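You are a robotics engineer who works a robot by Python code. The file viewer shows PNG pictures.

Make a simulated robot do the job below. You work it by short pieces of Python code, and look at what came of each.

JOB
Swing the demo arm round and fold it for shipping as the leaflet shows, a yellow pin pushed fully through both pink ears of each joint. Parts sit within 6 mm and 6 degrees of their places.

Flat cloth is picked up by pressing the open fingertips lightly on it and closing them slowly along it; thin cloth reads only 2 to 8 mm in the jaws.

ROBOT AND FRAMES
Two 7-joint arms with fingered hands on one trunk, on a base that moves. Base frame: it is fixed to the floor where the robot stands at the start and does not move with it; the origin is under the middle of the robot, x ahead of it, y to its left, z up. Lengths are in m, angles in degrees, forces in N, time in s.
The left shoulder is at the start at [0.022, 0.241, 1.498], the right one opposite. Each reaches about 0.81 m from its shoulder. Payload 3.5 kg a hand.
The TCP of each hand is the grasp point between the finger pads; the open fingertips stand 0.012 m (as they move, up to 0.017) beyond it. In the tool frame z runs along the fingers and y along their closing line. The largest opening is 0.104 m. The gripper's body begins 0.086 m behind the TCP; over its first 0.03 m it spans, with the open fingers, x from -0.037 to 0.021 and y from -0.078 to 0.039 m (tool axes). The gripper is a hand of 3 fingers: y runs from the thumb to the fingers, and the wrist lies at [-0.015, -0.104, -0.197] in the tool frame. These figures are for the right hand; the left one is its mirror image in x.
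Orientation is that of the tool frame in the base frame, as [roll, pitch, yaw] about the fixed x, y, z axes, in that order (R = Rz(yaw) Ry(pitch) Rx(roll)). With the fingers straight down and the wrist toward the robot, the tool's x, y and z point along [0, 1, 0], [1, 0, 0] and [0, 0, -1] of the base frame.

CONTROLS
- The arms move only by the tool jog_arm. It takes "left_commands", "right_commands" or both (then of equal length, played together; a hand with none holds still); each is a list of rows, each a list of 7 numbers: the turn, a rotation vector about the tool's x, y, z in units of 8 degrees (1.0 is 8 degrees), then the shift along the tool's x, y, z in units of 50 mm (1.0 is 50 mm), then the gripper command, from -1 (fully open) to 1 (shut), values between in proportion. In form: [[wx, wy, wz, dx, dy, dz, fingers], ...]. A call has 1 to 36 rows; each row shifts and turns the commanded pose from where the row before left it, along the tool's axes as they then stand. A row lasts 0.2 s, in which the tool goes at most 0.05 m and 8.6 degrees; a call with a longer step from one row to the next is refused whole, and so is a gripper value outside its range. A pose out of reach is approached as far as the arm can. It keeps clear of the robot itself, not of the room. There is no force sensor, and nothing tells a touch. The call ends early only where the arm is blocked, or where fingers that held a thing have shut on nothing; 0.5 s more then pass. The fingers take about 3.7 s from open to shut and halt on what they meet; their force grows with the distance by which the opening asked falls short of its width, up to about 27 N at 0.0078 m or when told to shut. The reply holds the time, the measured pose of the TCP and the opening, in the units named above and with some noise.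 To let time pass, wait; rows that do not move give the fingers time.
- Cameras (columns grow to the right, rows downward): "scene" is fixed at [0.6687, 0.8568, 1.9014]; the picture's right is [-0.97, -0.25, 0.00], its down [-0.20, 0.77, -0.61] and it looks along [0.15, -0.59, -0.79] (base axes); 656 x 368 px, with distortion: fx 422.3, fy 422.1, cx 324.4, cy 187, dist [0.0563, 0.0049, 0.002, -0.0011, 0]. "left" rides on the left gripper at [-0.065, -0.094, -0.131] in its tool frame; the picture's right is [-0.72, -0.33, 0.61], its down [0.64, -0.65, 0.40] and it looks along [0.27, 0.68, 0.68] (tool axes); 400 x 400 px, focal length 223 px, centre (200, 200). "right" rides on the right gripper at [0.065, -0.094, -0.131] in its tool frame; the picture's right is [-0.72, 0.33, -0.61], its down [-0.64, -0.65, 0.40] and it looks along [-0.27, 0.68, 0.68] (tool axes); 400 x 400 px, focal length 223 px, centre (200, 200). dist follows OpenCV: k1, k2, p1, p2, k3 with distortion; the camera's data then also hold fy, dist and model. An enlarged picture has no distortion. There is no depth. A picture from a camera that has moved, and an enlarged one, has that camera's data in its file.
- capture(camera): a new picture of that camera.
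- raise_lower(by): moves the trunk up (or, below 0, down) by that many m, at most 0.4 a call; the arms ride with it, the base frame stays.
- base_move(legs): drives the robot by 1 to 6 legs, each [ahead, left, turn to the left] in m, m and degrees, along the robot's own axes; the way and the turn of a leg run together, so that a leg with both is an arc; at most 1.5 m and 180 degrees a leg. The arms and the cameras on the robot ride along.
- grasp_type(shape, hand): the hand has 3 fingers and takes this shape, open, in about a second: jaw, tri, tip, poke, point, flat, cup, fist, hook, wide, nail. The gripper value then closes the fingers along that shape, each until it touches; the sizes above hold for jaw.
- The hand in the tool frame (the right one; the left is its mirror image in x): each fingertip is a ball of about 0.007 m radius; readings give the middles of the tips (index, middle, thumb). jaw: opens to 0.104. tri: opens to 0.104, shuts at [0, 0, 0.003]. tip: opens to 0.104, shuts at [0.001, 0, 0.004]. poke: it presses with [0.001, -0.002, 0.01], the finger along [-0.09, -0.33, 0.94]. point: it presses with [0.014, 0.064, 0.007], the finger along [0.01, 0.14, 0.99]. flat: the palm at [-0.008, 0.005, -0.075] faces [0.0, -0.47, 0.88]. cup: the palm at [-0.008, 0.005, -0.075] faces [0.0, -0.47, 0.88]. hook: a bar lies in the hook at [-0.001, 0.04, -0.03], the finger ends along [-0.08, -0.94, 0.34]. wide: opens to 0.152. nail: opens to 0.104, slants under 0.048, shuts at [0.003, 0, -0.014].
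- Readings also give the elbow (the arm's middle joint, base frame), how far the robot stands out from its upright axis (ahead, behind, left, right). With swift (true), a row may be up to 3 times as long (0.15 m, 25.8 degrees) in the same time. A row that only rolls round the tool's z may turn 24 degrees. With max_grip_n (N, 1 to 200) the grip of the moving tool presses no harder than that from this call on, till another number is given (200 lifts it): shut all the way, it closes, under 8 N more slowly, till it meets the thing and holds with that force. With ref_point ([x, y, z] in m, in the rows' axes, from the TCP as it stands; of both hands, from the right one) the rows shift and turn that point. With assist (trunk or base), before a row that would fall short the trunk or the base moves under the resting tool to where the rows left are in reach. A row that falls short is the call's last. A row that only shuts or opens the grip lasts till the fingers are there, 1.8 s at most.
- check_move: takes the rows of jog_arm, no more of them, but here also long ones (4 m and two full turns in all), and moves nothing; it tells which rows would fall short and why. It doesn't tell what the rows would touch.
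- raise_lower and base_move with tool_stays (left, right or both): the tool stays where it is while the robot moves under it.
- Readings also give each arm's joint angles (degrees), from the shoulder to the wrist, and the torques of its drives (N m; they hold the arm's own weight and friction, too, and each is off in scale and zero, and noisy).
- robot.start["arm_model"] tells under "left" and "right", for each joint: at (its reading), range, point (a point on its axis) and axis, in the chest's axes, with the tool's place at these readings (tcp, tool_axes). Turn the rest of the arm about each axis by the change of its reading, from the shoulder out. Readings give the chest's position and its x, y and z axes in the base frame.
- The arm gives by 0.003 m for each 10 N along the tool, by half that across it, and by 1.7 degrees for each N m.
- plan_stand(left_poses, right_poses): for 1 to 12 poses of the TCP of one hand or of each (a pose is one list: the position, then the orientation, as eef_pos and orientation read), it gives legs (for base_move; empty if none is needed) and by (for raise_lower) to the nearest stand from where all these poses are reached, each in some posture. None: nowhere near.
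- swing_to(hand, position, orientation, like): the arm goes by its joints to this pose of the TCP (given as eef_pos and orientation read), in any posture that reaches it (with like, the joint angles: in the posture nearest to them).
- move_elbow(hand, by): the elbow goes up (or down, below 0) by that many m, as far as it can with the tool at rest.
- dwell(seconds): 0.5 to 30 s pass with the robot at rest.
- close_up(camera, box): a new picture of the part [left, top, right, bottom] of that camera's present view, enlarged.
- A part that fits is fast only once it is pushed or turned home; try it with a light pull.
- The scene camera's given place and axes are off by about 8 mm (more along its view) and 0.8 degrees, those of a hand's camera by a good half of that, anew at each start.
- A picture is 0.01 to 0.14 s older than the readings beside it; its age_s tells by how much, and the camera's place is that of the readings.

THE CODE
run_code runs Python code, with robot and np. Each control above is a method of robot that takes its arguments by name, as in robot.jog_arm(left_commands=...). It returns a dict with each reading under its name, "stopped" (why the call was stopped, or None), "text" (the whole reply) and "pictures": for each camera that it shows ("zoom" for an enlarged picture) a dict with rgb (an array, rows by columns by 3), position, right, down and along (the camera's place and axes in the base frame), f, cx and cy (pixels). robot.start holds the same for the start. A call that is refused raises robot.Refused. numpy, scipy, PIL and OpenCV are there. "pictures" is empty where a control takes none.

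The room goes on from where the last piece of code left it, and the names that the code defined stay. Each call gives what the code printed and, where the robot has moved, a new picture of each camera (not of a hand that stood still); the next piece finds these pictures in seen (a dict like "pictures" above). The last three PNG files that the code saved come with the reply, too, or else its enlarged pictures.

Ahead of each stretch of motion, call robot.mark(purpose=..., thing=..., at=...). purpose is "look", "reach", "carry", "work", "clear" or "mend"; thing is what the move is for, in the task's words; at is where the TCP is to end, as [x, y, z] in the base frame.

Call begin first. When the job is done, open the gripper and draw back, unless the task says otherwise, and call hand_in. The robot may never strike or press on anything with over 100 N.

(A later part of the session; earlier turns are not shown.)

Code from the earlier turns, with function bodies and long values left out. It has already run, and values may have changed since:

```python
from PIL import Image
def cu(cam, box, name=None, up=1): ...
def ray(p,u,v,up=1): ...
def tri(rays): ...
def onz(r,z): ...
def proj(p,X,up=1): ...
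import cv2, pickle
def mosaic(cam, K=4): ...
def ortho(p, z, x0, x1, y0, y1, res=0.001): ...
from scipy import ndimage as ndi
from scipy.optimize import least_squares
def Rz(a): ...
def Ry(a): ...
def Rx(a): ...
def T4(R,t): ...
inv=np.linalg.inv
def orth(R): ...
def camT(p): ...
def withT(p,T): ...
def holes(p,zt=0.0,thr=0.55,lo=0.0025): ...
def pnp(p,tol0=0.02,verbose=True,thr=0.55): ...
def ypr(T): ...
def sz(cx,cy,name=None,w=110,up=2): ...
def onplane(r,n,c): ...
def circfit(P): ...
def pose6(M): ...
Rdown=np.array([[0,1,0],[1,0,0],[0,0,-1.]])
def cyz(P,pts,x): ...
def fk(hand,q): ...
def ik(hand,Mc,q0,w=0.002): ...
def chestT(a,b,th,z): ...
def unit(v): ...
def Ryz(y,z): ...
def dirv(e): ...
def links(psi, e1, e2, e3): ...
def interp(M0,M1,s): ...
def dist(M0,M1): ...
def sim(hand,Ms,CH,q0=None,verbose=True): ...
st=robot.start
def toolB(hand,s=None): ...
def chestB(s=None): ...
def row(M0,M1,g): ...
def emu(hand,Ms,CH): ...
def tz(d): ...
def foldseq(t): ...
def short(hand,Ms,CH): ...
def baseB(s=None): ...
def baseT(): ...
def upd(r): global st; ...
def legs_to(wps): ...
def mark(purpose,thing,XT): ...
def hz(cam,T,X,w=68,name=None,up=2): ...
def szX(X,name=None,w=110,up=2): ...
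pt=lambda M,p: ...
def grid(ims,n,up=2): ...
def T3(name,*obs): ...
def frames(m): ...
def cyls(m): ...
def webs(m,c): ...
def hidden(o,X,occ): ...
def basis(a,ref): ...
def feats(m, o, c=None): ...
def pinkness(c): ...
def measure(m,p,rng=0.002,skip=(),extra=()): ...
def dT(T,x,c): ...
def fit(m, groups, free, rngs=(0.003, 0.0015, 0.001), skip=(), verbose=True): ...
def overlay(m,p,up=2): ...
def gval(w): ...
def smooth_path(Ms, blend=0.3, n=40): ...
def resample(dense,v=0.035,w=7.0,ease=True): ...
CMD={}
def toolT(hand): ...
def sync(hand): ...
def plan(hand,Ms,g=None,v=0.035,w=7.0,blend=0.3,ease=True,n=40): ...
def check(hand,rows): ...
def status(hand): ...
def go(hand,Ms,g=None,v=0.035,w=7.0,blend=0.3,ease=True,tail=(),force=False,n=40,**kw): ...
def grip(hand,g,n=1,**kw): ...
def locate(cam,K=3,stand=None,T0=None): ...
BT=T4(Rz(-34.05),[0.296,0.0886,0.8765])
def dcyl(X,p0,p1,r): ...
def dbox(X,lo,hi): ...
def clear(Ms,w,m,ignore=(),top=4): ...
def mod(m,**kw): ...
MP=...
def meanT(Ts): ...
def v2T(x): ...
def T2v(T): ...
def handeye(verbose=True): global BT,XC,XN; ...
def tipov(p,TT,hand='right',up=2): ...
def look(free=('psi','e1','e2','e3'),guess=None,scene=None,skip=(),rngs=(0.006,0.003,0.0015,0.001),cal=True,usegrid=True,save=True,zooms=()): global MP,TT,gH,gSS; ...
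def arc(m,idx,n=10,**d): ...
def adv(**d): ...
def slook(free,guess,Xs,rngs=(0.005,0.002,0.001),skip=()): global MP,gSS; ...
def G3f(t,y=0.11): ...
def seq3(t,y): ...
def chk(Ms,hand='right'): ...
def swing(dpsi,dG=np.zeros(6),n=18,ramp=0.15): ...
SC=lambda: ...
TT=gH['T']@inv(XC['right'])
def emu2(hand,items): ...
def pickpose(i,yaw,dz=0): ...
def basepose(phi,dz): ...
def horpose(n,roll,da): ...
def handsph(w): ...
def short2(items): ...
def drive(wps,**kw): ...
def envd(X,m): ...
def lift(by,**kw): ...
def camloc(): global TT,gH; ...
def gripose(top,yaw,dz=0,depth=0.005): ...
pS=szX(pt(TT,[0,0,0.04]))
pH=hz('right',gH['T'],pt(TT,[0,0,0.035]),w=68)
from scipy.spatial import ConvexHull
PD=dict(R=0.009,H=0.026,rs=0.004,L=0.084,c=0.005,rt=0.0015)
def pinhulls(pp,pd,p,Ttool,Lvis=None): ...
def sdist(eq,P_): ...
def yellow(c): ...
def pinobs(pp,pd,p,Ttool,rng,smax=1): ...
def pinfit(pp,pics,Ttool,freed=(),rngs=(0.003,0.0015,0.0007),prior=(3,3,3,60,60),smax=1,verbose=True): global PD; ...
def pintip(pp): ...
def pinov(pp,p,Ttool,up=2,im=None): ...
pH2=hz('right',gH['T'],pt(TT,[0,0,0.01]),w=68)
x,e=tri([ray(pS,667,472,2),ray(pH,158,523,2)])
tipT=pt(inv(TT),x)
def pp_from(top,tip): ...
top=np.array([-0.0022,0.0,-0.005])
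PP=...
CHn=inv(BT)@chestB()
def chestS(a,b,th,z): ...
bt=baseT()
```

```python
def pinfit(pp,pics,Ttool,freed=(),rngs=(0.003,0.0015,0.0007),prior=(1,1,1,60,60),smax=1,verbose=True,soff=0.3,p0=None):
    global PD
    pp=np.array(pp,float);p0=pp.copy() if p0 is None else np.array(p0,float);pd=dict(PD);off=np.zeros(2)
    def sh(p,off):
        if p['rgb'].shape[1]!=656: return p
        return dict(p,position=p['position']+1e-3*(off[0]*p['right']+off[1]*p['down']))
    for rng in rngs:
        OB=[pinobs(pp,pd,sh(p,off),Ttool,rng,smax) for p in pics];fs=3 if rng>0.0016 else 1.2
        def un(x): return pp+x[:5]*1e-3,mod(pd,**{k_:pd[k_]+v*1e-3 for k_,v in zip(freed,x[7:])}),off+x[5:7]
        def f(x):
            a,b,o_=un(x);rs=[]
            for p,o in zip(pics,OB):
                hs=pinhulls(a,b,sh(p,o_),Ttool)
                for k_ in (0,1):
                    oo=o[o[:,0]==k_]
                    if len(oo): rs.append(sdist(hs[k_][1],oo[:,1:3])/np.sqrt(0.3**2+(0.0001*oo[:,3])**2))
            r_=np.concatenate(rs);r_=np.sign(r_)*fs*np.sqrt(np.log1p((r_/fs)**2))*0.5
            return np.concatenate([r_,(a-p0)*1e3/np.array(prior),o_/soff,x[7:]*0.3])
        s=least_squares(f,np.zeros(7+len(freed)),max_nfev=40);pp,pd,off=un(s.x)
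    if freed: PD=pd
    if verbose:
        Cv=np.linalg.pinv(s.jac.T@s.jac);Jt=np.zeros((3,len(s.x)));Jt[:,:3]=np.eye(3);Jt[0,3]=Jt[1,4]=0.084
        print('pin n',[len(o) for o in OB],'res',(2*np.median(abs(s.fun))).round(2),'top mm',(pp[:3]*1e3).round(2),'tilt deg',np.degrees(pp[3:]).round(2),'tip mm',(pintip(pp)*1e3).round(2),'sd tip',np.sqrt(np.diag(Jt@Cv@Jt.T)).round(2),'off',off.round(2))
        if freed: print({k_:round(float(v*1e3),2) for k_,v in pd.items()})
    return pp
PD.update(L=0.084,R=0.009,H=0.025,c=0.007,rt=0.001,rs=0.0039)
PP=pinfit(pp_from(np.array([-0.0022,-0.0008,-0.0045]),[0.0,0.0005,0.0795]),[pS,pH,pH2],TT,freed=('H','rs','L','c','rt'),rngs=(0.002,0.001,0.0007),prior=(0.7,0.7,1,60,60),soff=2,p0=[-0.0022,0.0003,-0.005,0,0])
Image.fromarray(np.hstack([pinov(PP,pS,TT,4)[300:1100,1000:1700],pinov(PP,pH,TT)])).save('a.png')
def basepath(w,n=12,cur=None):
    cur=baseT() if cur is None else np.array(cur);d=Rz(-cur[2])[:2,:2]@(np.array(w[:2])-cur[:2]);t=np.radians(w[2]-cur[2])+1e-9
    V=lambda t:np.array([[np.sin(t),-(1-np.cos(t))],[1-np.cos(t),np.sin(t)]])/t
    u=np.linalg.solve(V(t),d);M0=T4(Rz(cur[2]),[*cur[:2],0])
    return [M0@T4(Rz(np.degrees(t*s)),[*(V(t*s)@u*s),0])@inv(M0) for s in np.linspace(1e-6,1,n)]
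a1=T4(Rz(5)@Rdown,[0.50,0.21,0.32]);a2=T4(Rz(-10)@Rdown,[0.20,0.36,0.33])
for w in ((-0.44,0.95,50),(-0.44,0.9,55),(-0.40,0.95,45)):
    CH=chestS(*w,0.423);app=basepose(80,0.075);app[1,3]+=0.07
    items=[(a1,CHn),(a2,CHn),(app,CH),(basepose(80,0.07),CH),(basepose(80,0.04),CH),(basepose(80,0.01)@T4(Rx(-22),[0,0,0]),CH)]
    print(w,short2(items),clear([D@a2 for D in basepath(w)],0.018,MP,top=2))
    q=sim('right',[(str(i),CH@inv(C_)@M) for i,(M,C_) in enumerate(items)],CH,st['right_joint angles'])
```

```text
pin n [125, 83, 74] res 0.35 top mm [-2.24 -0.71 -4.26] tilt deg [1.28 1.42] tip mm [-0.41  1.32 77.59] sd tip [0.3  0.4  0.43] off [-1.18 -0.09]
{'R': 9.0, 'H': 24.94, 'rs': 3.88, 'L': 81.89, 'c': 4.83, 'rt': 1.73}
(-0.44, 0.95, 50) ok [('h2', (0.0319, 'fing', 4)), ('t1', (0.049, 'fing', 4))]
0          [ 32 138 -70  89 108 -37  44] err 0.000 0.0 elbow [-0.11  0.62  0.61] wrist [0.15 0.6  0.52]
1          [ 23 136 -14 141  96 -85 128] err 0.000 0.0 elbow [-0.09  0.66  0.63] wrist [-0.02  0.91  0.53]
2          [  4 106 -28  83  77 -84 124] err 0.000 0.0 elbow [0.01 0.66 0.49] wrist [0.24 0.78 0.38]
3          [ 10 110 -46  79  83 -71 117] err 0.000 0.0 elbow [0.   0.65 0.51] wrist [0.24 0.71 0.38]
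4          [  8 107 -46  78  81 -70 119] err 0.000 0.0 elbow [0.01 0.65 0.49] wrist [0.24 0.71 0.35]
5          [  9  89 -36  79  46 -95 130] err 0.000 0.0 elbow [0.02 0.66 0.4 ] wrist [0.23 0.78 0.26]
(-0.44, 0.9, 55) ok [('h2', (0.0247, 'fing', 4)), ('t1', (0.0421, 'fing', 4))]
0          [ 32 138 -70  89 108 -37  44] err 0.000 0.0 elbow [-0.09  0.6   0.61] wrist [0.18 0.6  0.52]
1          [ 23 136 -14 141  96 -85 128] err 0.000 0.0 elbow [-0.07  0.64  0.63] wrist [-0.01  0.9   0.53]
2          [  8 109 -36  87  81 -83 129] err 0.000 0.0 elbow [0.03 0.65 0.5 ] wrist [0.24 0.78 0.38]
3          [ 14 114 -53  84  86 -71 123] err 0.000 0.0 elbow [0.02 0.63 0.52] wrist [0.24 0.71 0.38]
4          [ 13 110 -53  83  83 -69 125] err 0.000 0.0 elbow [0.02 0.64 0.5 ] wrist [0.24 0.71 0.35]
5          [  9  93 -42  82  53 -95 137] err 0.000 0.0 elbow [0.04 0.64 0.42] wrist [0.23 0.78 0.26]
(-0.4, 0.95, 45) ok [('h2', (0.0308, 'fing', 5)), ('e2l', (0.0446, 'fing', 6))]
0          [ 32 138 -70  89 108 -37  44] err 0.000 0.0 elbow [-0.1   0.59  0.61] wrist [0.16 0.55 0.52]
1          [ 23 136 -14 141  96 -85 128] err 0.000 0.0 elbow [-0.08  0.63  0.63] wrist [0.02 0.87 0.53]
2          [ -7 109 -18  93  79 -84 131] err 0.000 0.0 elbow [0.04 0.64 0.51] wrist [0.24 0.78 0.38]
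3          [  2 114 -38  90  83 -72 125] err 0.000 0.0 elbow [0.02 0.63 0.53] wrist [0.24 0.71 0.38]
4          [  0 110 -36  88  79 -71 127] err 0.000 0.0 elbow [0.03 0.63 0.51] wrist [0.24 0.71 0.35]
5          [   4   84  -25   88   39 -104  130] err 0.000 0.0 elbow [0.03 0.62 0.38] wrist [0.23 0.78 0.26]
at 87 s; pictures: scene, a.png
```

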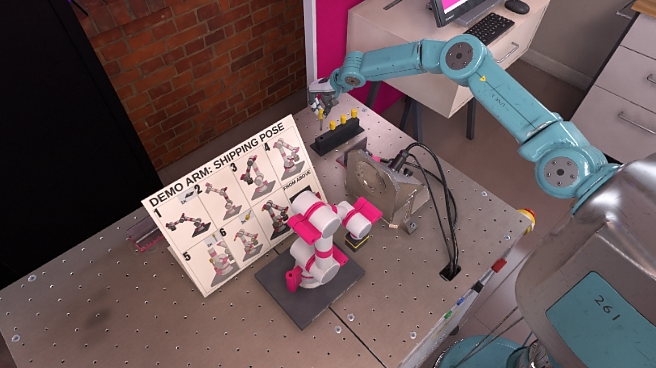

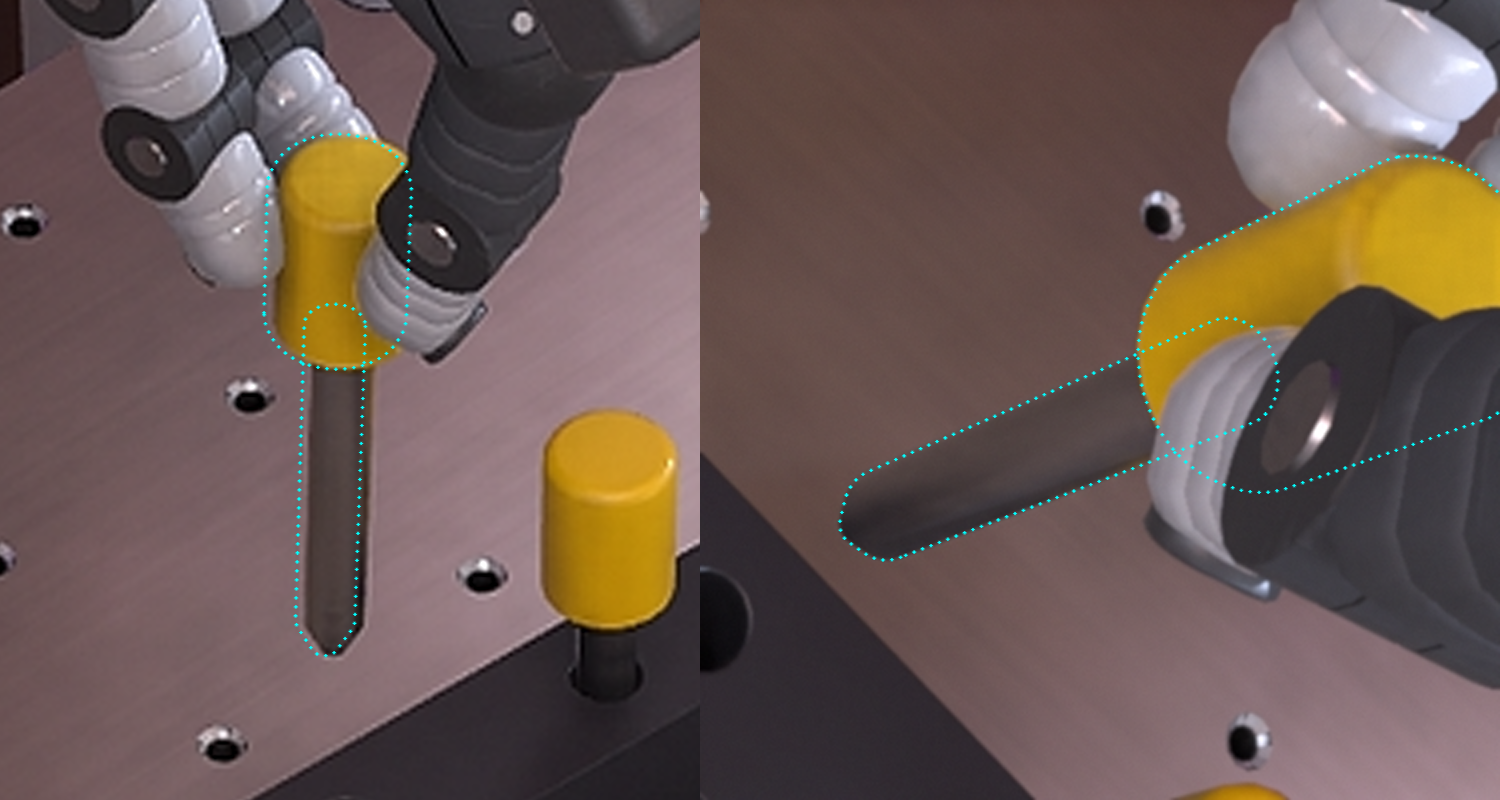

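```python
a1=T4(Rz(0)@Rdown,[0.52,0.20,0.325]);a2=T4(Rz(-20)@Rdown,[0.19,0.28,0.335]);w=(-0.44,0.94,52)
def pinclear(Ms,m=None,top=3):
    best={}
    for i,M in enumerate(Ms):
        X=np.array([pt(M,[0,0,s]) for s in (0.03,0.05,0.075)])
        for n,d in envd(X,m or MP).items():
            if n not in best or d.min()-0.004<best[n][0]: best[n]=(round(float(d.min()-0.004),4),i)
    return sorted(best.items(),key=lambda x:x[1][0])[:top]
rows,ps=plan('right',[a1,a2]);print(pinclear(ps),clear(ps,0.018,MP,top=2));bp=[D@a2 for D in basepath(w)];print(clear(bp,0.018,MP,top=2),pinclear(bp))
assert pinclear(ps)[0][1][0]>0.02 and clear(bp,0.018,MP)[0][1][0]>0.04
go('right',[a1,a2],v=0.045)
drive([w]);
```

```text
[('posit', (0.0425, 11)), ('rack', (0.0434, 0)), ('tee', (0.069, 0))] [('posit', (0.0892, 'cam', 0)), ('leaflet', (0.0944, 'cam', 0))]
[('h2', (0.0841, 'fing', 5)), ('t1', (0.0973, 'fing', 6))] [('posit', (0.057, 0)), ('e3l', (0.0749, 2)), ('hexkeys', (0.084, 0))]
CHECK: right hand would fall short: row 12, 13, 14 (row 12: joint 4 at its end (1 is at the shoulder); short by 0.01 m and 1.0 degrees; the last pose is in reach with the trunk moved by -0.1 m; with assist the robot looks for a place from which the rows are in reach)
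Traceback (most recent call last):
  File "code73", line 12, in <module>
    go('right',[a1,a2],v=0.045)
    ~~^^^^^^^^^^^^^^^^^^^^^^^^^
  File "code26", line 61, in go
    if not force: raise RuntimeError('not in reach')
                  ^^^^^^^^^^^^^^^^^^^^^^^^^^^^^^^^^^
RuntimeError: not in reach
at 87 s; pictures: scene
```

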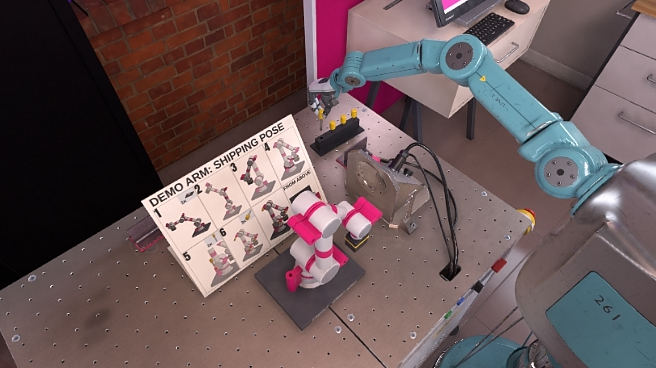

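```python
a2=T4(Rz(-20)@Rdown,[0.25,0.28,0.335]);w=(-0.46,0.94,52)
rows,ps=plan('right',[a1,a2]);print(check('right',rows),pinclear(ps));bp=[D@a2 for D in basepath(w)];print(clear(bp,0.018,MP,top=2),pinclear(bp))
CH=chestS(*w,0.423)
print(short2([(a1,CHn),(a2,CHn),(app,CH),(basepose(80,0.07),CH),(basepose(80,0.04),CH),(basepose(80,0.01)@T4(Rx(-22),[0,0,0]),CH)]))
assert pinclear(ps)[0][1][0]>0.02 and clear(bp,0.018,MP)[0][1][0]>0.035 and pinclear(bp)[0][1][0]>0.025
go('right',[a1,a2],v=0.045)
drive([w]);print('elbow',pt(inv(BT),st['right_elbow']))
```

```text
every row is in reach [('posit', (0.0425, 10)), ('rack', (0.0436, 0)), ('tee', (0.069, 0))]
[('h2', (0.0461, 'fing', 6)), ('t1', (0.0621, 'fing', 6))] [('e3l', (0.0452, 3)), ('posit', (0.046, 0)), ('h3', (0.0602, 3))]
ok
t 89.7 TCP [0.2501 0.2782 0.3343] dev mm [-1.6  0.7  0.7] deg [-0.1  -0.3   0.13] open 0.0101
  q [49.0, 135.1, -38.2, 141.0, 89.1, -95.3, 119.9] tau [-0.72, 5.6, 4.02, -3.0, -0.45, -0.2, -0.02] tips [[0.0058, 0.0089, 0.003], [-0.0107, 0.0099, 0.0044], [0.0005, -0.0154, 0.003]] trunk [-0.397, 0.357]
legs [[  0.636   0.462 -29.37 ]] -> [-0.4545  0.9454 51.1696]
t 94.2 TCP [0.0602 0.7625 0.3345] dev mm [0. 0. 0.] deg [-0. -0. -0.] open 0.01
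  q [49.0, 135.1, -38.2, 141.0, 89.1, -95.3, 119.8] tau [-0.64, 6.13, 4.31, -2.82, -0.5, -0.31, 0.03] tips [[0.0062, 0.0105, 0.0037], [-0.0107, 0.0099, 0.0044], [0.0013, -0.0144, 0.0033]] trunk [-0.397, 0.358]
elbow [-0.1471  0.5888  0.5795]
at 94 s; pictures: scene, right, left
```

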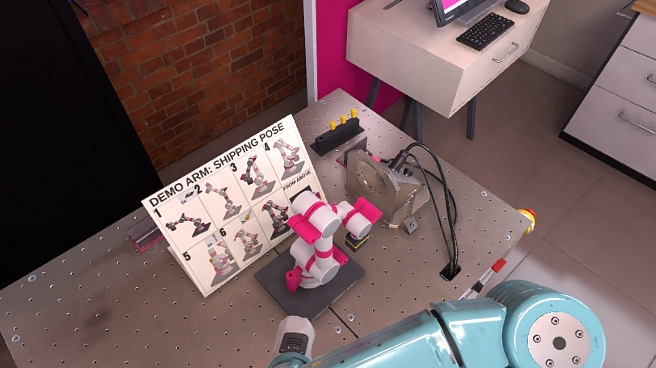

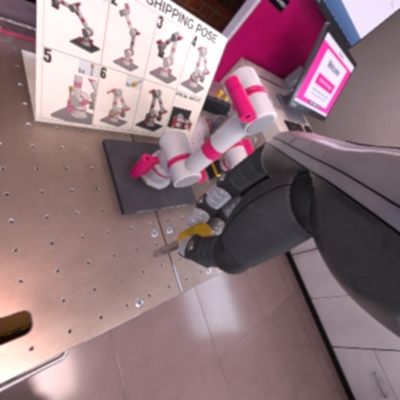

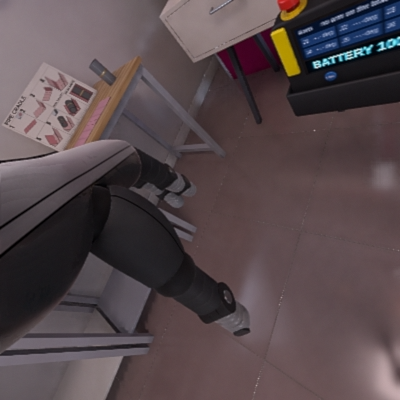

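```python
c=cyls(MP)
look(free=('psi','psi0','e1','e2','e3','ax','ay','zs','zt','xb1','xb2','xb3'),rngs=(0.004,0.002,0.001),scene=SC(),zooms=[c['e0t'][0],c['e2l'][0],c['e1l'][1]],save=False)
gKeep=dict(gH)
CMD['right']=TT.copy()
def pinpics(): return [hz('right',gH['T'],pt(TT,[0,0,z_]),w=68) for z_ in (0.05,0.01)]
pp_=pinpics();PP=pinfit(PP,pp_,TT,prior=(0.5,0.5,0.5,60,60))
Image.fromarray(grid([overlay(MP,withT(p,gH['T'])) for p in gH['pics'][1:]]+[pinov(PP,pp_[0],TT)],2,1)).save('a.png')
```

```text
holes 56
n [[168, 140, 94], [270, 75, 65, 58]] median res 0.43
psi 180.49(0.02), psi0 0.01(0.05), e1 90.17(0.01), e2 -50.03(0.02), e3 -90.31(0.24), ax 274.12(0.05), ay 554.90(0.04), zs 127.26(0.10), zt 94.25(0.14), xb1 74.59(0.05), xb2 74.75(0.05), xb3 74.72(0.10)
tool by cam vs cmd [-0.04  0.04 -0.03 -0.16  0.24  0.13]  vs reading [-0.04  0.04 -0.03 -0.16  0.24  0.13]
errors: turret 0.48 shoulder 0.17 elbow -0.20 wrist -0.28
pin n [70, 57] res 0.48 top mm [-2.73 -0.57 -4.75] tilt deg [0.87 0.68] tip mm [-1.48  0.39 77.13] sd tip [0.15 0.2  0.36] off [0. 0.]
at 94 s; pictures: a.png
```

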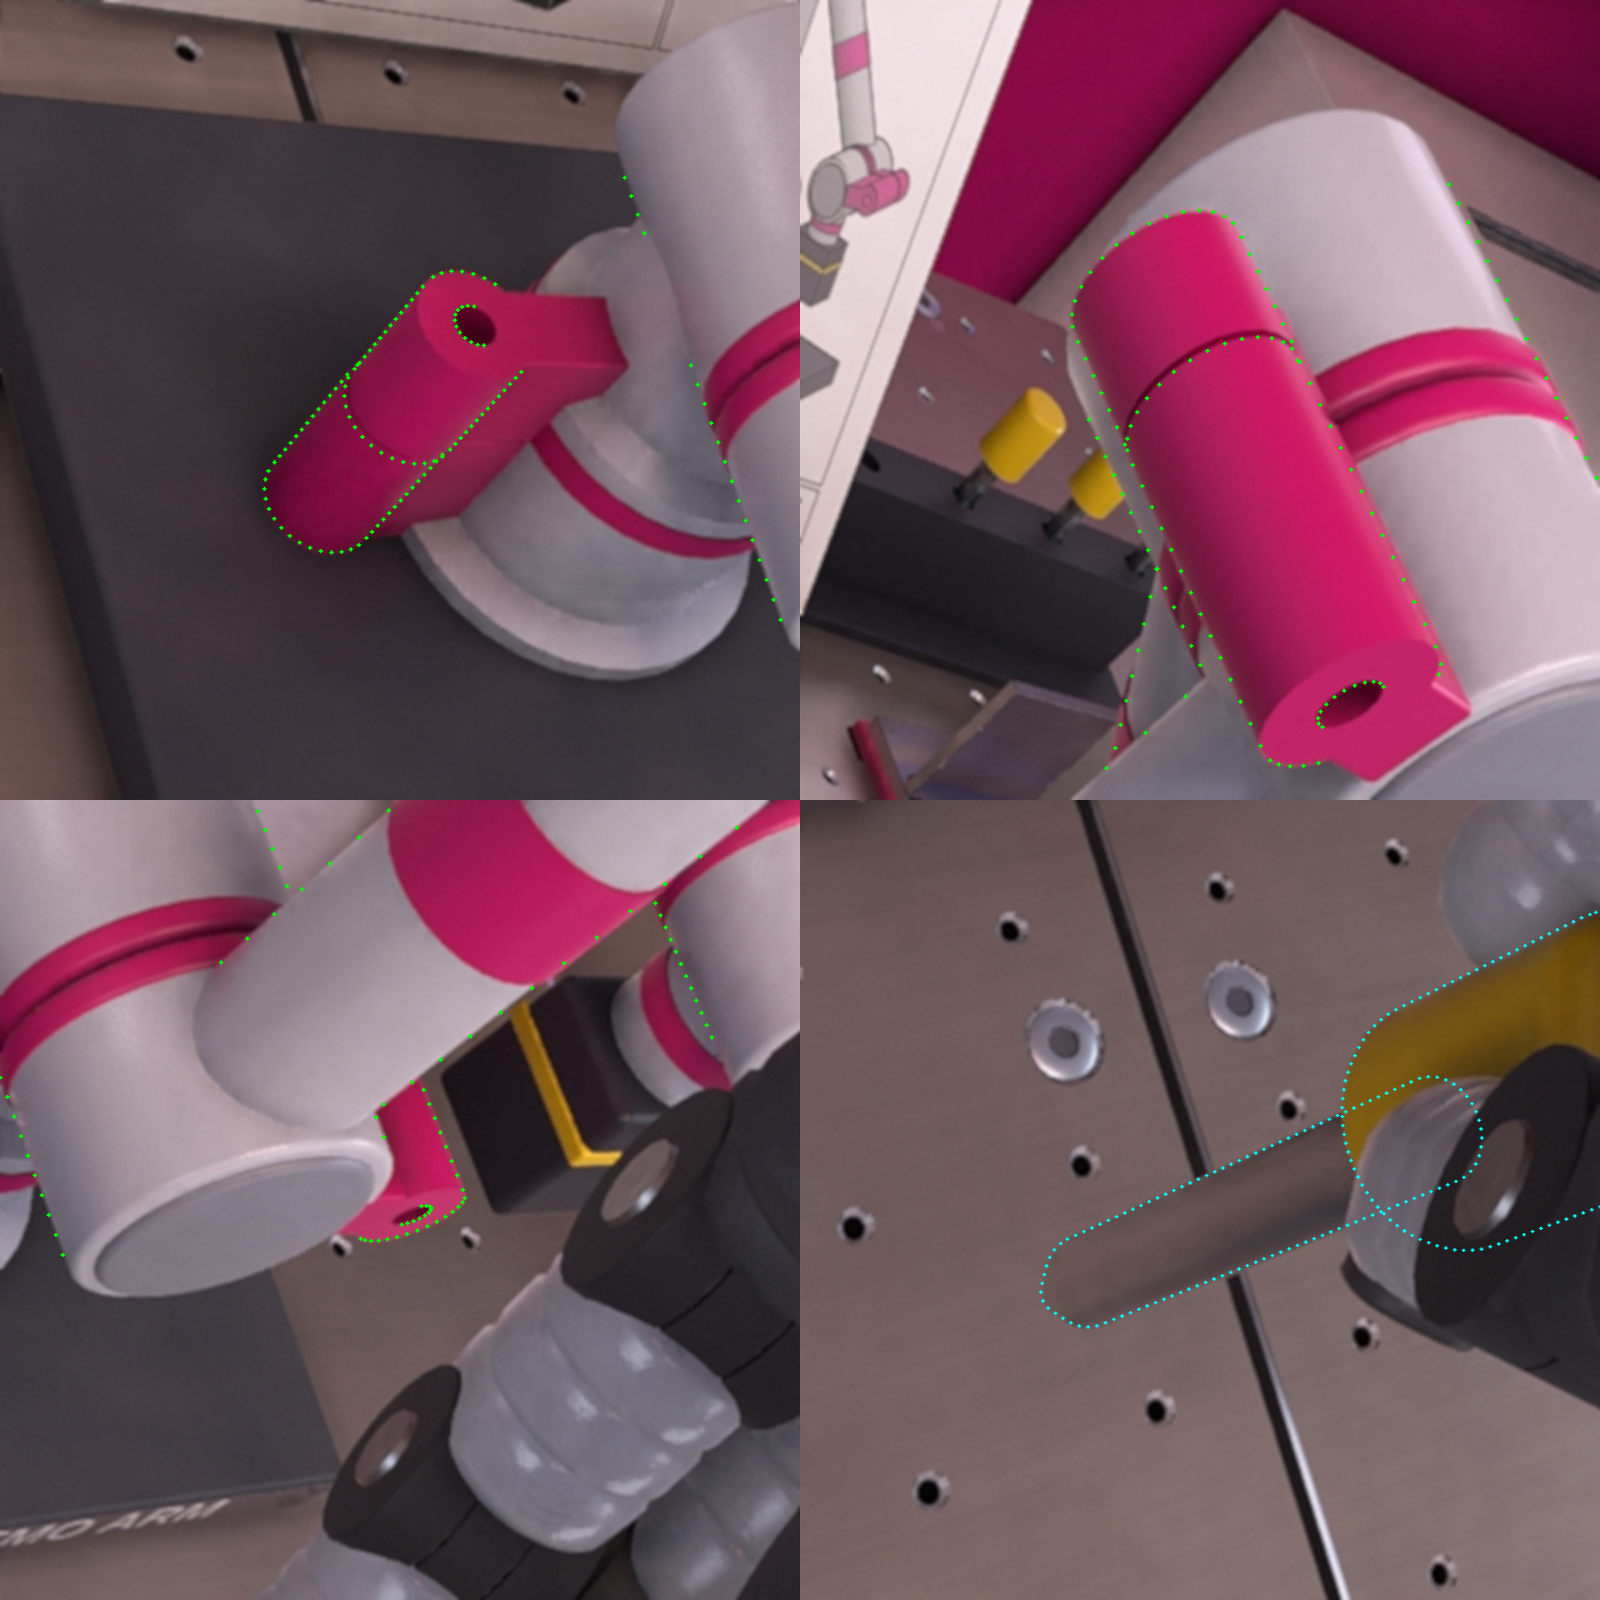

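```python
_cyls=cyls;MP['z0']=0.024
def cyls(m):
    c=_cyls(m);p0,p1,r,col=c['e0b'];p0=p0.copy();p0[2]=m.get('z0',0.024);c['e0b']=(p0,p1,r,col);return c
MP=fit(MP,[gSS,gH],['psi','psi0','e1','e2','e3','ax','ay','zs','zt','zb','z0','r0','re0'],rngs=(0.002,0.001),skip=('e.s_rim',))
TT=gH['T']@inv(XC['right']);CMD['right']=TT.copy()
def holeinfo(n):
    p0,p1,_,_=cyls(MP)[dict(base='e0t',shoulder='e1l',elbow='e2l',wrist='e3l')[n]];return p1,unit(p0-p1)
def pinframe(pp): return T4(Ryz([0,1,0],[pp[3],pp[4],1]),pintip(pp))
def inspose(n,ydir,depth,pp=None):
    h,a=holeinfo(n);return T4(Ryz(ydir,a),h+a*depth)@inv(pinframe(PP if pp is None else pp))
def armclear(m=None):
    CH=inv(BT)@chestB();pts=fk('right',st['right_joint angles'])[1]@CH[:3,:3].T+CH[:3,3]
    X=np.vstack([np.linspace(pts[1],pts[3],8),np.linspace(pts[3],pts[5],10)])
    print('elbow',pts[3].round(3),'wrist',pts[5].round(3),sorted([(round(float(d.min()-0.05),3),n) for n,d in envd(X,m or MP).items()])[:3])
yb=Rz(-80)[:,0]
pre=inspose('base',yb,-0.012);app=inspose('base',yb,-0.03);app[:3,3]+=[-0.01,0.07,0]
rows,ps=plan('right',[app,pre]);print(pinclear(ps),clear(ps,0.018,MP,top=4))
go('right',[app,interp(app,pre,0.5)],v=0.04);armclear()
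```

```text
n [[167, 125, 81], [246, 75, 54, 58]] median res 0.39
psi 180.44(0.02), psi0 -0.09(0.06), e1 90.18(0.01), e2 -50.00(0.02), e3 -90.11(0.18), ax 274.54(0.09), ay 554.45(0.09), zs 126.27(0.22), zt 93.10(0.25), zb 52.06(0.97), z0 22.40(0.27), r0 60.15(0.07), re0 11.65(0.04)
[('e0t', (0.0101, 11)), ('h1', (0.0248, 11)), ('n0', (0.0298, 11))] [('e2s', (0.0176, 'palm', 11)), ('e2l', (0.02, 'cuff', 11)), ('h2', (0.02, 'palm', 11)), ('t1', (0.0221, 'fing', 11))]
t 96.7 TCP [0.2731 0.6502 0.1912] dev mm [ 1.4 -0.4 -0.1] deg [0.13 0.08 0.14] open 0.0078
  q [27.9, 100.5, -44.6, 75.6, 70.9, -87.9, 114.1] tau [4.16, 13.39, 5.19, -1.62, -0.46, -0.27, 0.01] tips [[0.0062, 0.0105, 0.0037], [-0.0107, 0.0099, 0.0044], [0.0003, -0.0139, 0.0033]] trunk [-0.397, 0.358]
elbow [-0.005  0.645  0.463] wrist [0.245 0.749 0.39 ] [(0.084, 'e2l'), (0.092, 'e2s'), (0.109, 'h2')]
at 97 s; pictures: scene, right
```

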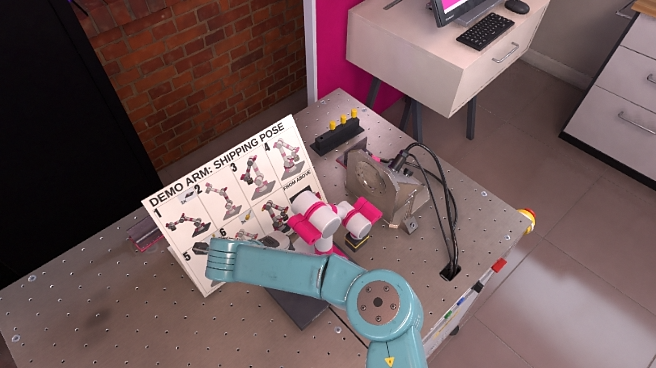

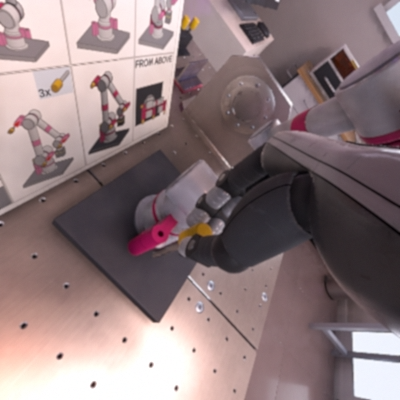

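```python
MP['zb']=0.0615
gScene=dict(gSS);gKeep=dict(gH)
def hloc(zooms=(),free=(),others=(),skip=('e.s_rim',),rngs=(0.004,0.002,0.001),mask_pin=True):
    global TT,gH,MP
    mo=mosaic('right',3);T0=inv(BT)@meanT([toolB('right'),camT(mo)@inv(XN['right'])])@XC['right']
    q=withT(mo,T0);gr=None
    try:
        h=holes(q,thr=0.7);Gd=np.round(h[:,2:4]/0.05)*0.05
        ok=(np.linalg.norm(h[:,2:4]-Gd,axis=1)<0.006)&(Gd[:,0]>-0.01)&(Gd[:,0]<0.76)&(Gd[:,1]>-0.01)&(Gd[:,1]<1.16)
        if ok.sum()>3: gr=dict(q,G=np.c_[Gd[ok],np.zeros(ok.sum())],uv=h[ok,:2])
    except Exception: pass
    gH=dict(pics=[q]+[hz('right',T0,X) for X in zooms],T=T0.copy(),free=True,grid=gr,gs=1.0,prior=(0.002,0.2))
    MP=fit(MP,list(others)+[gH],list(free),rngs=rngs,skip=skip);TT=gH['T']@inv(XC['right'])
    print('holes',0 if gr is None else len(gr['G']),'tool by cam vs cmd',T2v(inv(CMD['right'])@TT).round(2),' vs reading',T2v(inv(toolT('right'))@TT).round(2))
def rel(n):
    h,a=holeinfo(n);tip=pt(TT,pintip(PP));ax=TT[:3,:3]@unit([PP[3],PP[4],1]);d=tip-h
    print('depth mm %.1f'%(d@a*1e3),'lateral mm',((d-a*(d@a))*1e3).round(2),'tilt deg',np.degrees(ax-a).round(2));return d@a
hloc([holeinfo('base')[0]],free=('psi','psi0','e1','e2','ax','ay','zs','zt','z0'),others=[gScene,gKeep])
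pp_=pinpics();PP=pinfit(PP,pp_,TT,prior=(0.5,0.5,0.5,60,60));rel('base');print(holeinfo('base'))
Image.fromarray(grid([overlay(MP,withT(gH['pics'][1],gH['T'])),pinov(PP,pp_[0],TT)],2,1)).save('a.png')
```

```text
n [[166, 127, 82], [246, 75, 54, 58], [181, 74]] median res 0.44
psi 180.39(0.01), psi0 -0.04(0.04), e1 90.17(0.01), e2 -49.97(0.01), ax 274.84(0.06), ay 554.18(0.05), zs 125.61(0.14), zt 92.19(0.17), z0 21.53(0.18)
holes 37 tool by cam vs cmd [ 0.07 -0.21  0.06  0.89 -0.91 -0.11]  vs reading [-0.06 -0.28 -0.07 -0.55 -0.53 -0.04]
pin n [66, 67] res 0.47 top mm [-2.8  -0.69 -4.67] tilt deg [1.05 0.58] tip mm [-1.3   0.14 77.2 ] sd tip [0.14 0.18 0.31] off [0. 0.]
depth mm -22.0 lateral mm [-4.79 36.64  0.  ] tilt deg [-0.06  0.15  0.  ]
(array([0.2744, 0.6143, 0.0922]), array([ 0.,  0., -1.]))
at 97 s; pictures: a.png
```

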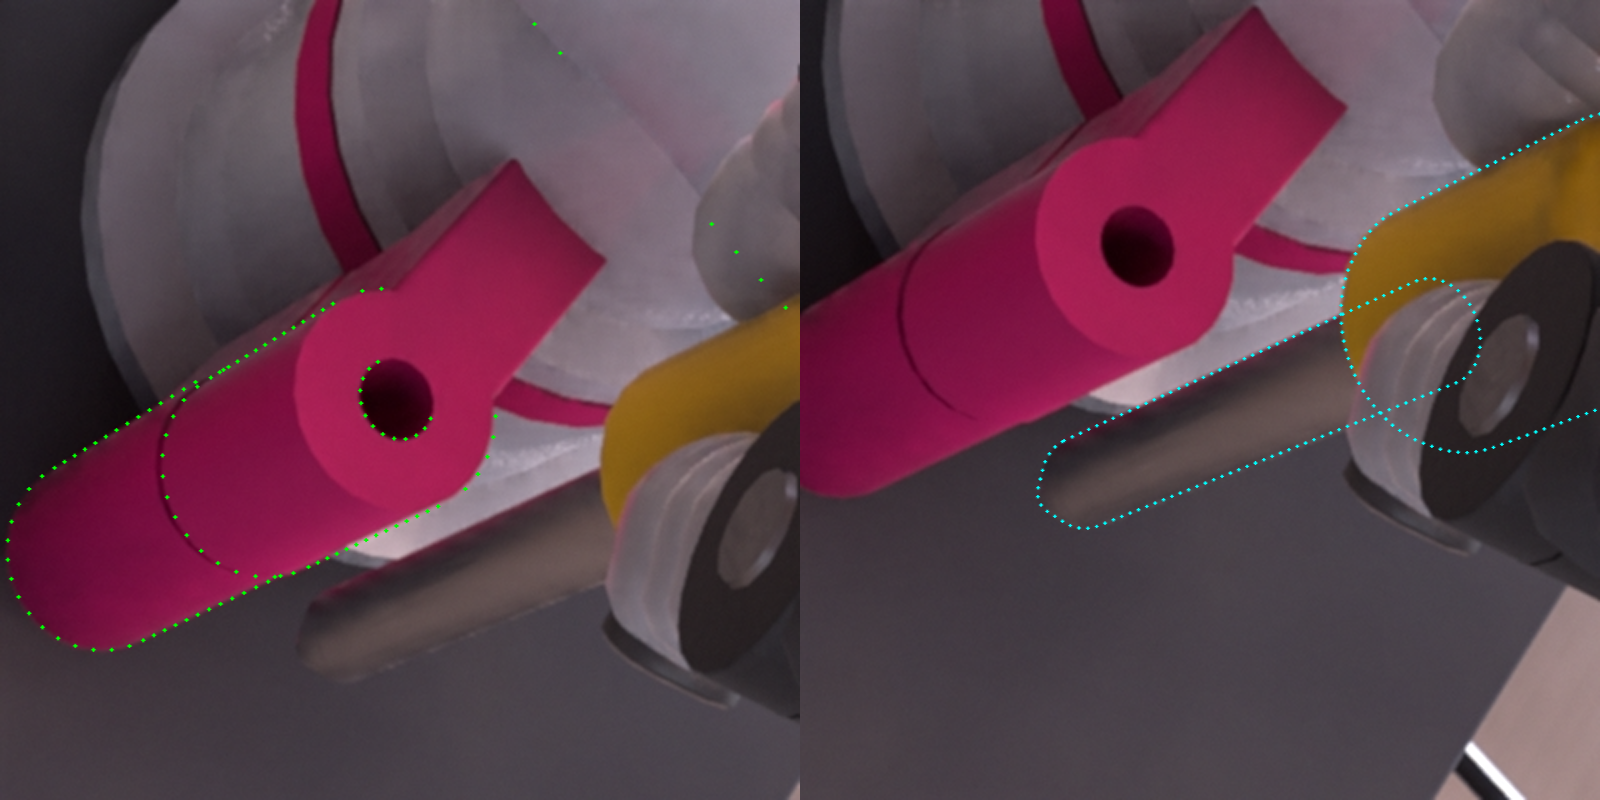

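```python
CMD['right']=TT.copy()
go('right',[inspose('base',yb,-0.014),inspose('base',yb,-0.007)],v=0.014);armclear()
def check_pin(n,smax=1,scene=False,prior=(0.5,0.5,0.5,60,60),rngs=(0.003,0.0015,0.0007),p0=None,free=()):
    global PP,pp_
    hloc([holeinfo(n)[0]],free=free)
    pp_=pinpics()+([szX(pt(TT,[0,0,0.04]))] if scene else [])
    PP=pinfit(PP,pp_,TT,prior=prior,smax=smax,rngs=rngs,p0=p0);d=rel(n)
    Image.fromarray(grid([overlay(MP,withT(gH['pics'][1],gH['T'])),pinov(PP,pp_[0],TT)],2,1)).save('a.png')
    if scene: Image.fromarray(pinov(PP,pp_[2],TT,im=overlay(MP,pp_[2]))).save('b.png')
    return d
check_pin('base')
for d in (0.010,0.013,0.016,0.019): print(d,clear([inspose('base',yb,d)],0.018,MP,top=2),clear([inspose('base',yb,d)],0.026,MP,top=1))
```

```text
t 98.1 TCP [0.2761 0.6129 0.176 ] dev mm [-1.3  1.1  0.3] deg [-0.08  0.06  0.14] open 0.0076
  q [27.3, 101.6, -50.9, 70.9, 73.9, -80.4, 110.8] tau [2.66, 13.36, 4.99, -2.37, -0.6, -0.29, 0.01] tips [[0.0062, 0.0105, 0.0037], [-0.0107, 0.0099, 0.0044], [0.0003, -0.0139, 0.0033]] trunk [-0.397, 0.358]
elbow [-0.007  0.643  0.465] wrist [0.248 0.712 0.375] [(0.053, 'e2l'), (0.057, 'e2s'), (0.081, 'h2')]
n [[153, 65]] median res 0.46

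holes 36 tool by cam vs cmd [ 0.02  0.1  -0.   -1.26  0.69  0.79]  vs reading [ 0.1   0.04 -0.14  0.07 -0.41  0.47]
pin n [67, 57] res 0.47 top mm [-2.79 -0.91 -4.64] tilt deg [0.63 0.77] tip mm [-1.89  0.19 77.23] sd tip [0.15 0.19 0.35] off [0. 0.]
depth mm -6.2 lateral mm [-1.59 -0.99  0.  ] tilt deg [-0.29 -0.23  0.  ]
0.01 [('h1', (0.0089, 'tip', 0)), ('t1', (0.0217, 'fing', 0))] [('h1', (0.0073, 'tip', 0))]
0.013 [('h1', (0.0066, 'tip', 0)), ('t1', (0.0217, 'fing', 0))] [('h1', (0.0049, 'tip', 0))]
0.016 [('h1', (0.0044, 'tip', 0)), ('t1', (0.0217, 'fing', 0))] [('h1', (0.0025, 'tip', 0))]
0.019 [('h1', (0.0022, 'tip', 0)), ('t1', (0.0217, 'fing', 0))] [('h1', (0.0002, 'tip', 0))]
at 98 s; pictures: scene, right, a.png
```

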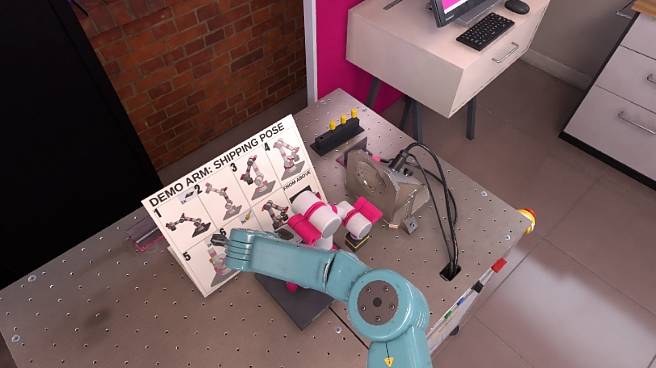

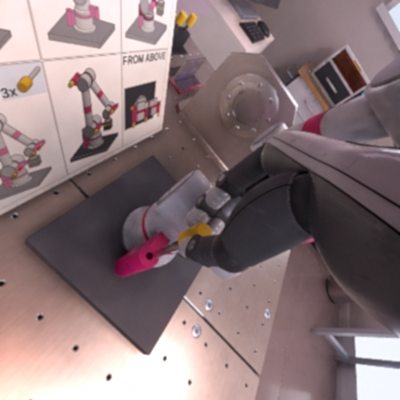

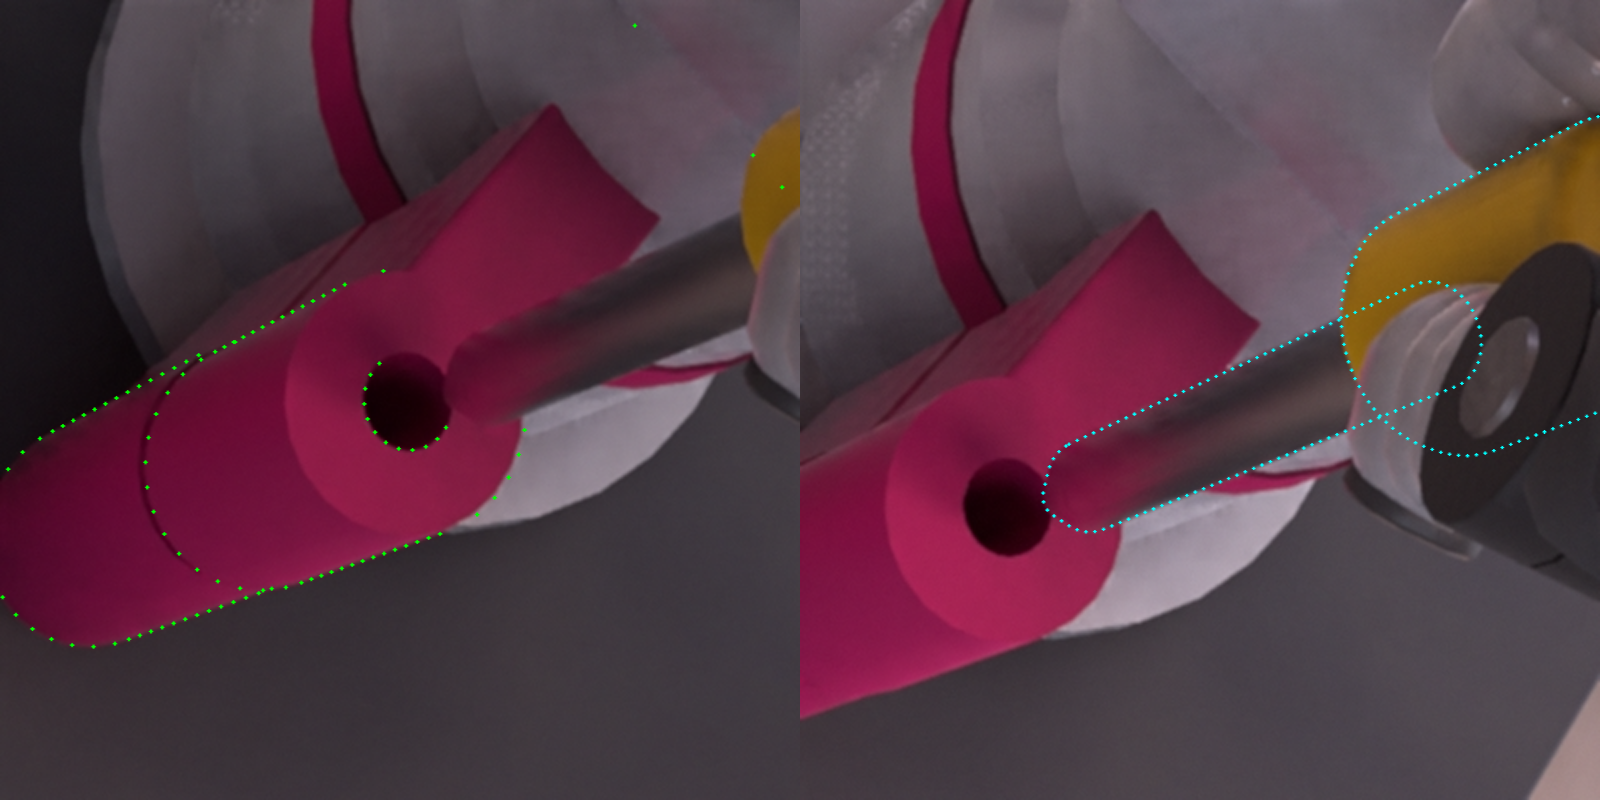

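```python
CMD['right']=TT.copy()
mark('work','yellow pin into the base ears (step 5)',inspose('base',yb,0.014))
go('right',[inspose('base',yb,-0.003),inspose('base',yb,0.001)],v=0.004)
check_pin('base',smax=0.075);
```

```text
t 99.1 TCP [0.2772 0.6135 0.1687] dev mm [-0.1  0.4 -0.3] deg [0.03 0.03 0.14] open 0.0076
  q [27.2, 101.1, -51.5, 70.8, 73.9, -79.3, 111.4] tau [2.75, 13.41, 4.46, -2.34, -0.59, -0.13, 0.06] tips [[0.0062, 0.0105, 0.0037], [-0.0107, 0.0099, 0.0044], [0.0003, -0.0139, 0.0033]] trunk [-0.397, 0.358]
n [[145, 59]] median res 0.47

holes 35 tool by cam vs cmd [ 0.09  0.02  0.04 -0.37 -0.21 -0.95]  vs reading [ 0.07 -0.01 -0.1  -0.23 -0.65 -0.6 ]
pin n [54, 58] res 0.35 top mm [-2.94 -0.9  -4.73] tilt deg [1.07 0.33] tip mm [-1.4  -0.42 77.15] sd tip [0.59 0.79 0.35] off [0. 0.]
depth mm -0.0 lateral mm [-0.    0.95  0.  ] tilt deg [0.37 0.61 0.  ]
at 99 s; pictures: scene, right, a.png
```

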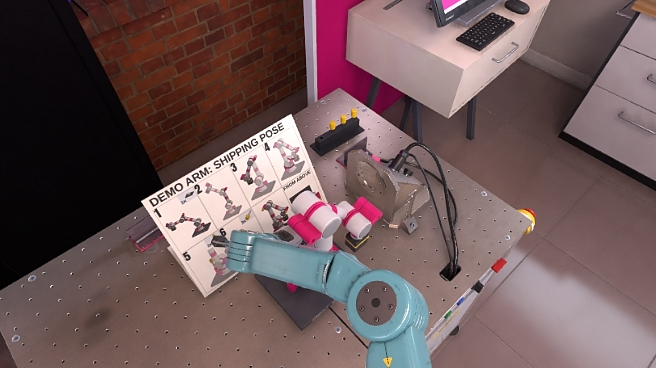

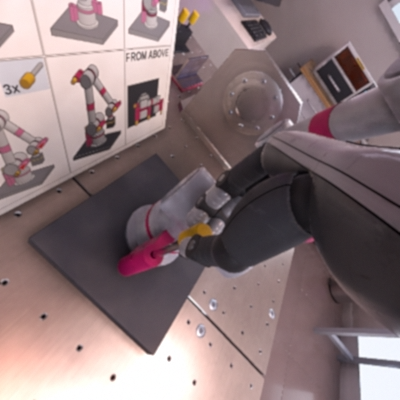

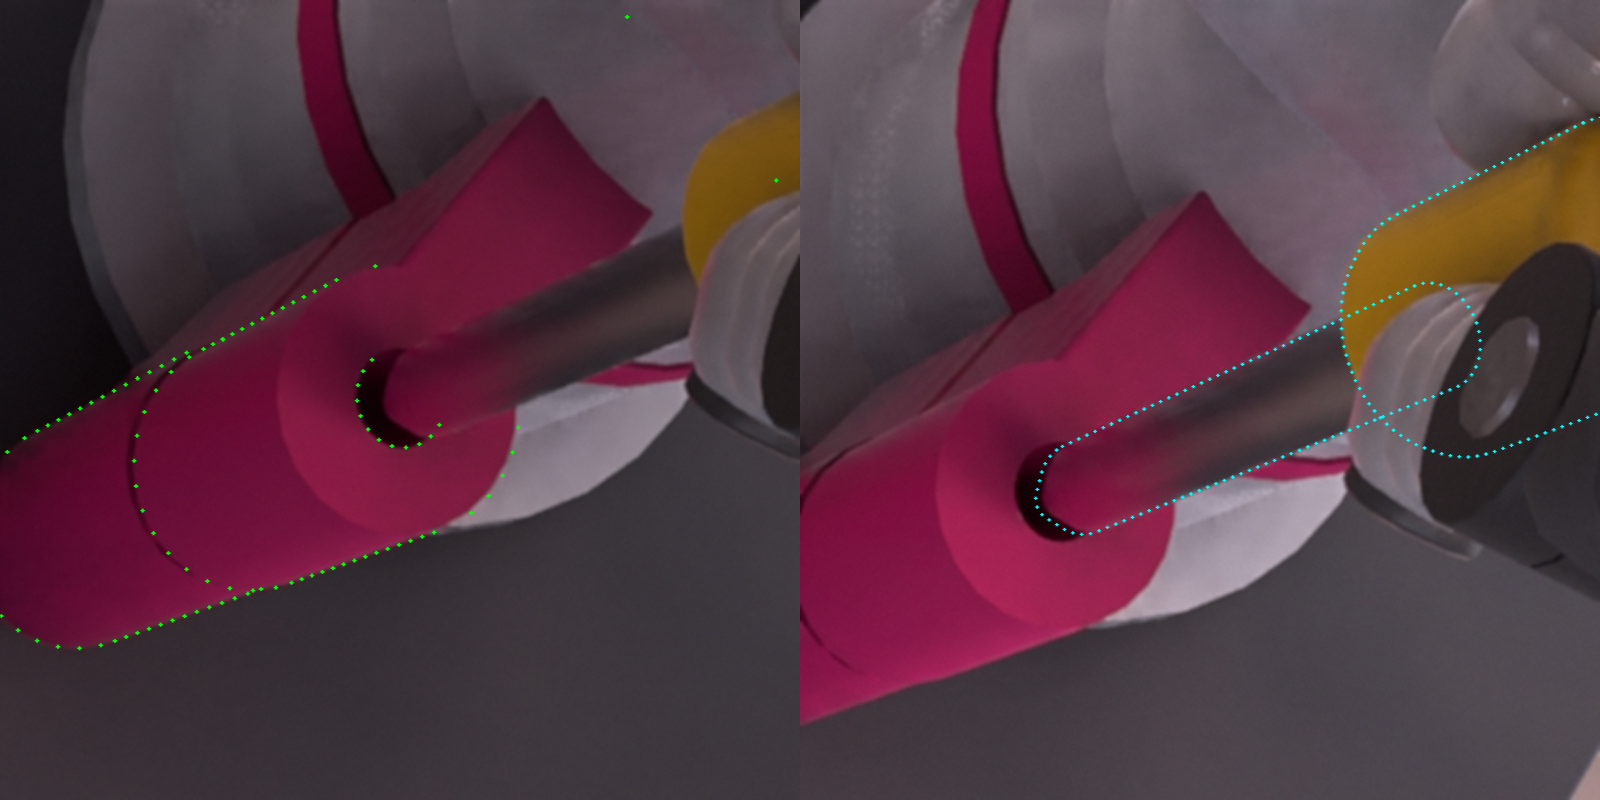

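```python
def along(n,d,lat=(0,0,0)):
    M=CMD['right'].copy();M[:3,3]+=holeinfo(n)[1]*d+np.array(lat);return M
go('right',[along('base',0.014,[0.0002,-0.0003,0])],v=0.004)
check_pin('base',smax=0.06);
```

```text
t 100.6 TCP [0.2779 0.6124 0.153 ] dev mm [0.3 1.3 1.3] deg [0.03 0.03 0.14] open 0.0077
  q [26.7, 99.7, -52.4, 70.1, 73.5, -78.0, 112.3] tau [2.88, 13.45, 4.41, -2.12, -0.52, -0.13, 0.07] tips [[0.0062, 0.0105, 0.0037], [-0.0107, 0.0099, 0.0044], [0.0019, -0.0142, 0.0035]] trunk [-0.397, 0.358]
n [[123, 52]] median res 0.53

holes 31 tool by cam vs cmd [ 0.15  0.01 -0.   -0.41 -0.72 -0.59]  vs reading [ 0.12 -0.02 -0.14 -0.68 -2.03 -1.92]
pin n [40, 46] res 0.47 top mm [-2.67 -0.71 -4.73] tilt deg [1.   0.18] tip mm [-1.24 -0.46 77.15] sd tip [0.76 0.95 0.35] off [0. 0.]
depth mm 14.3 lateral mm [0.19 1.28 0.  ] tilt deg [0.25 0.8  0.01]
at 101 s; pictures: scene, right, a.png
```

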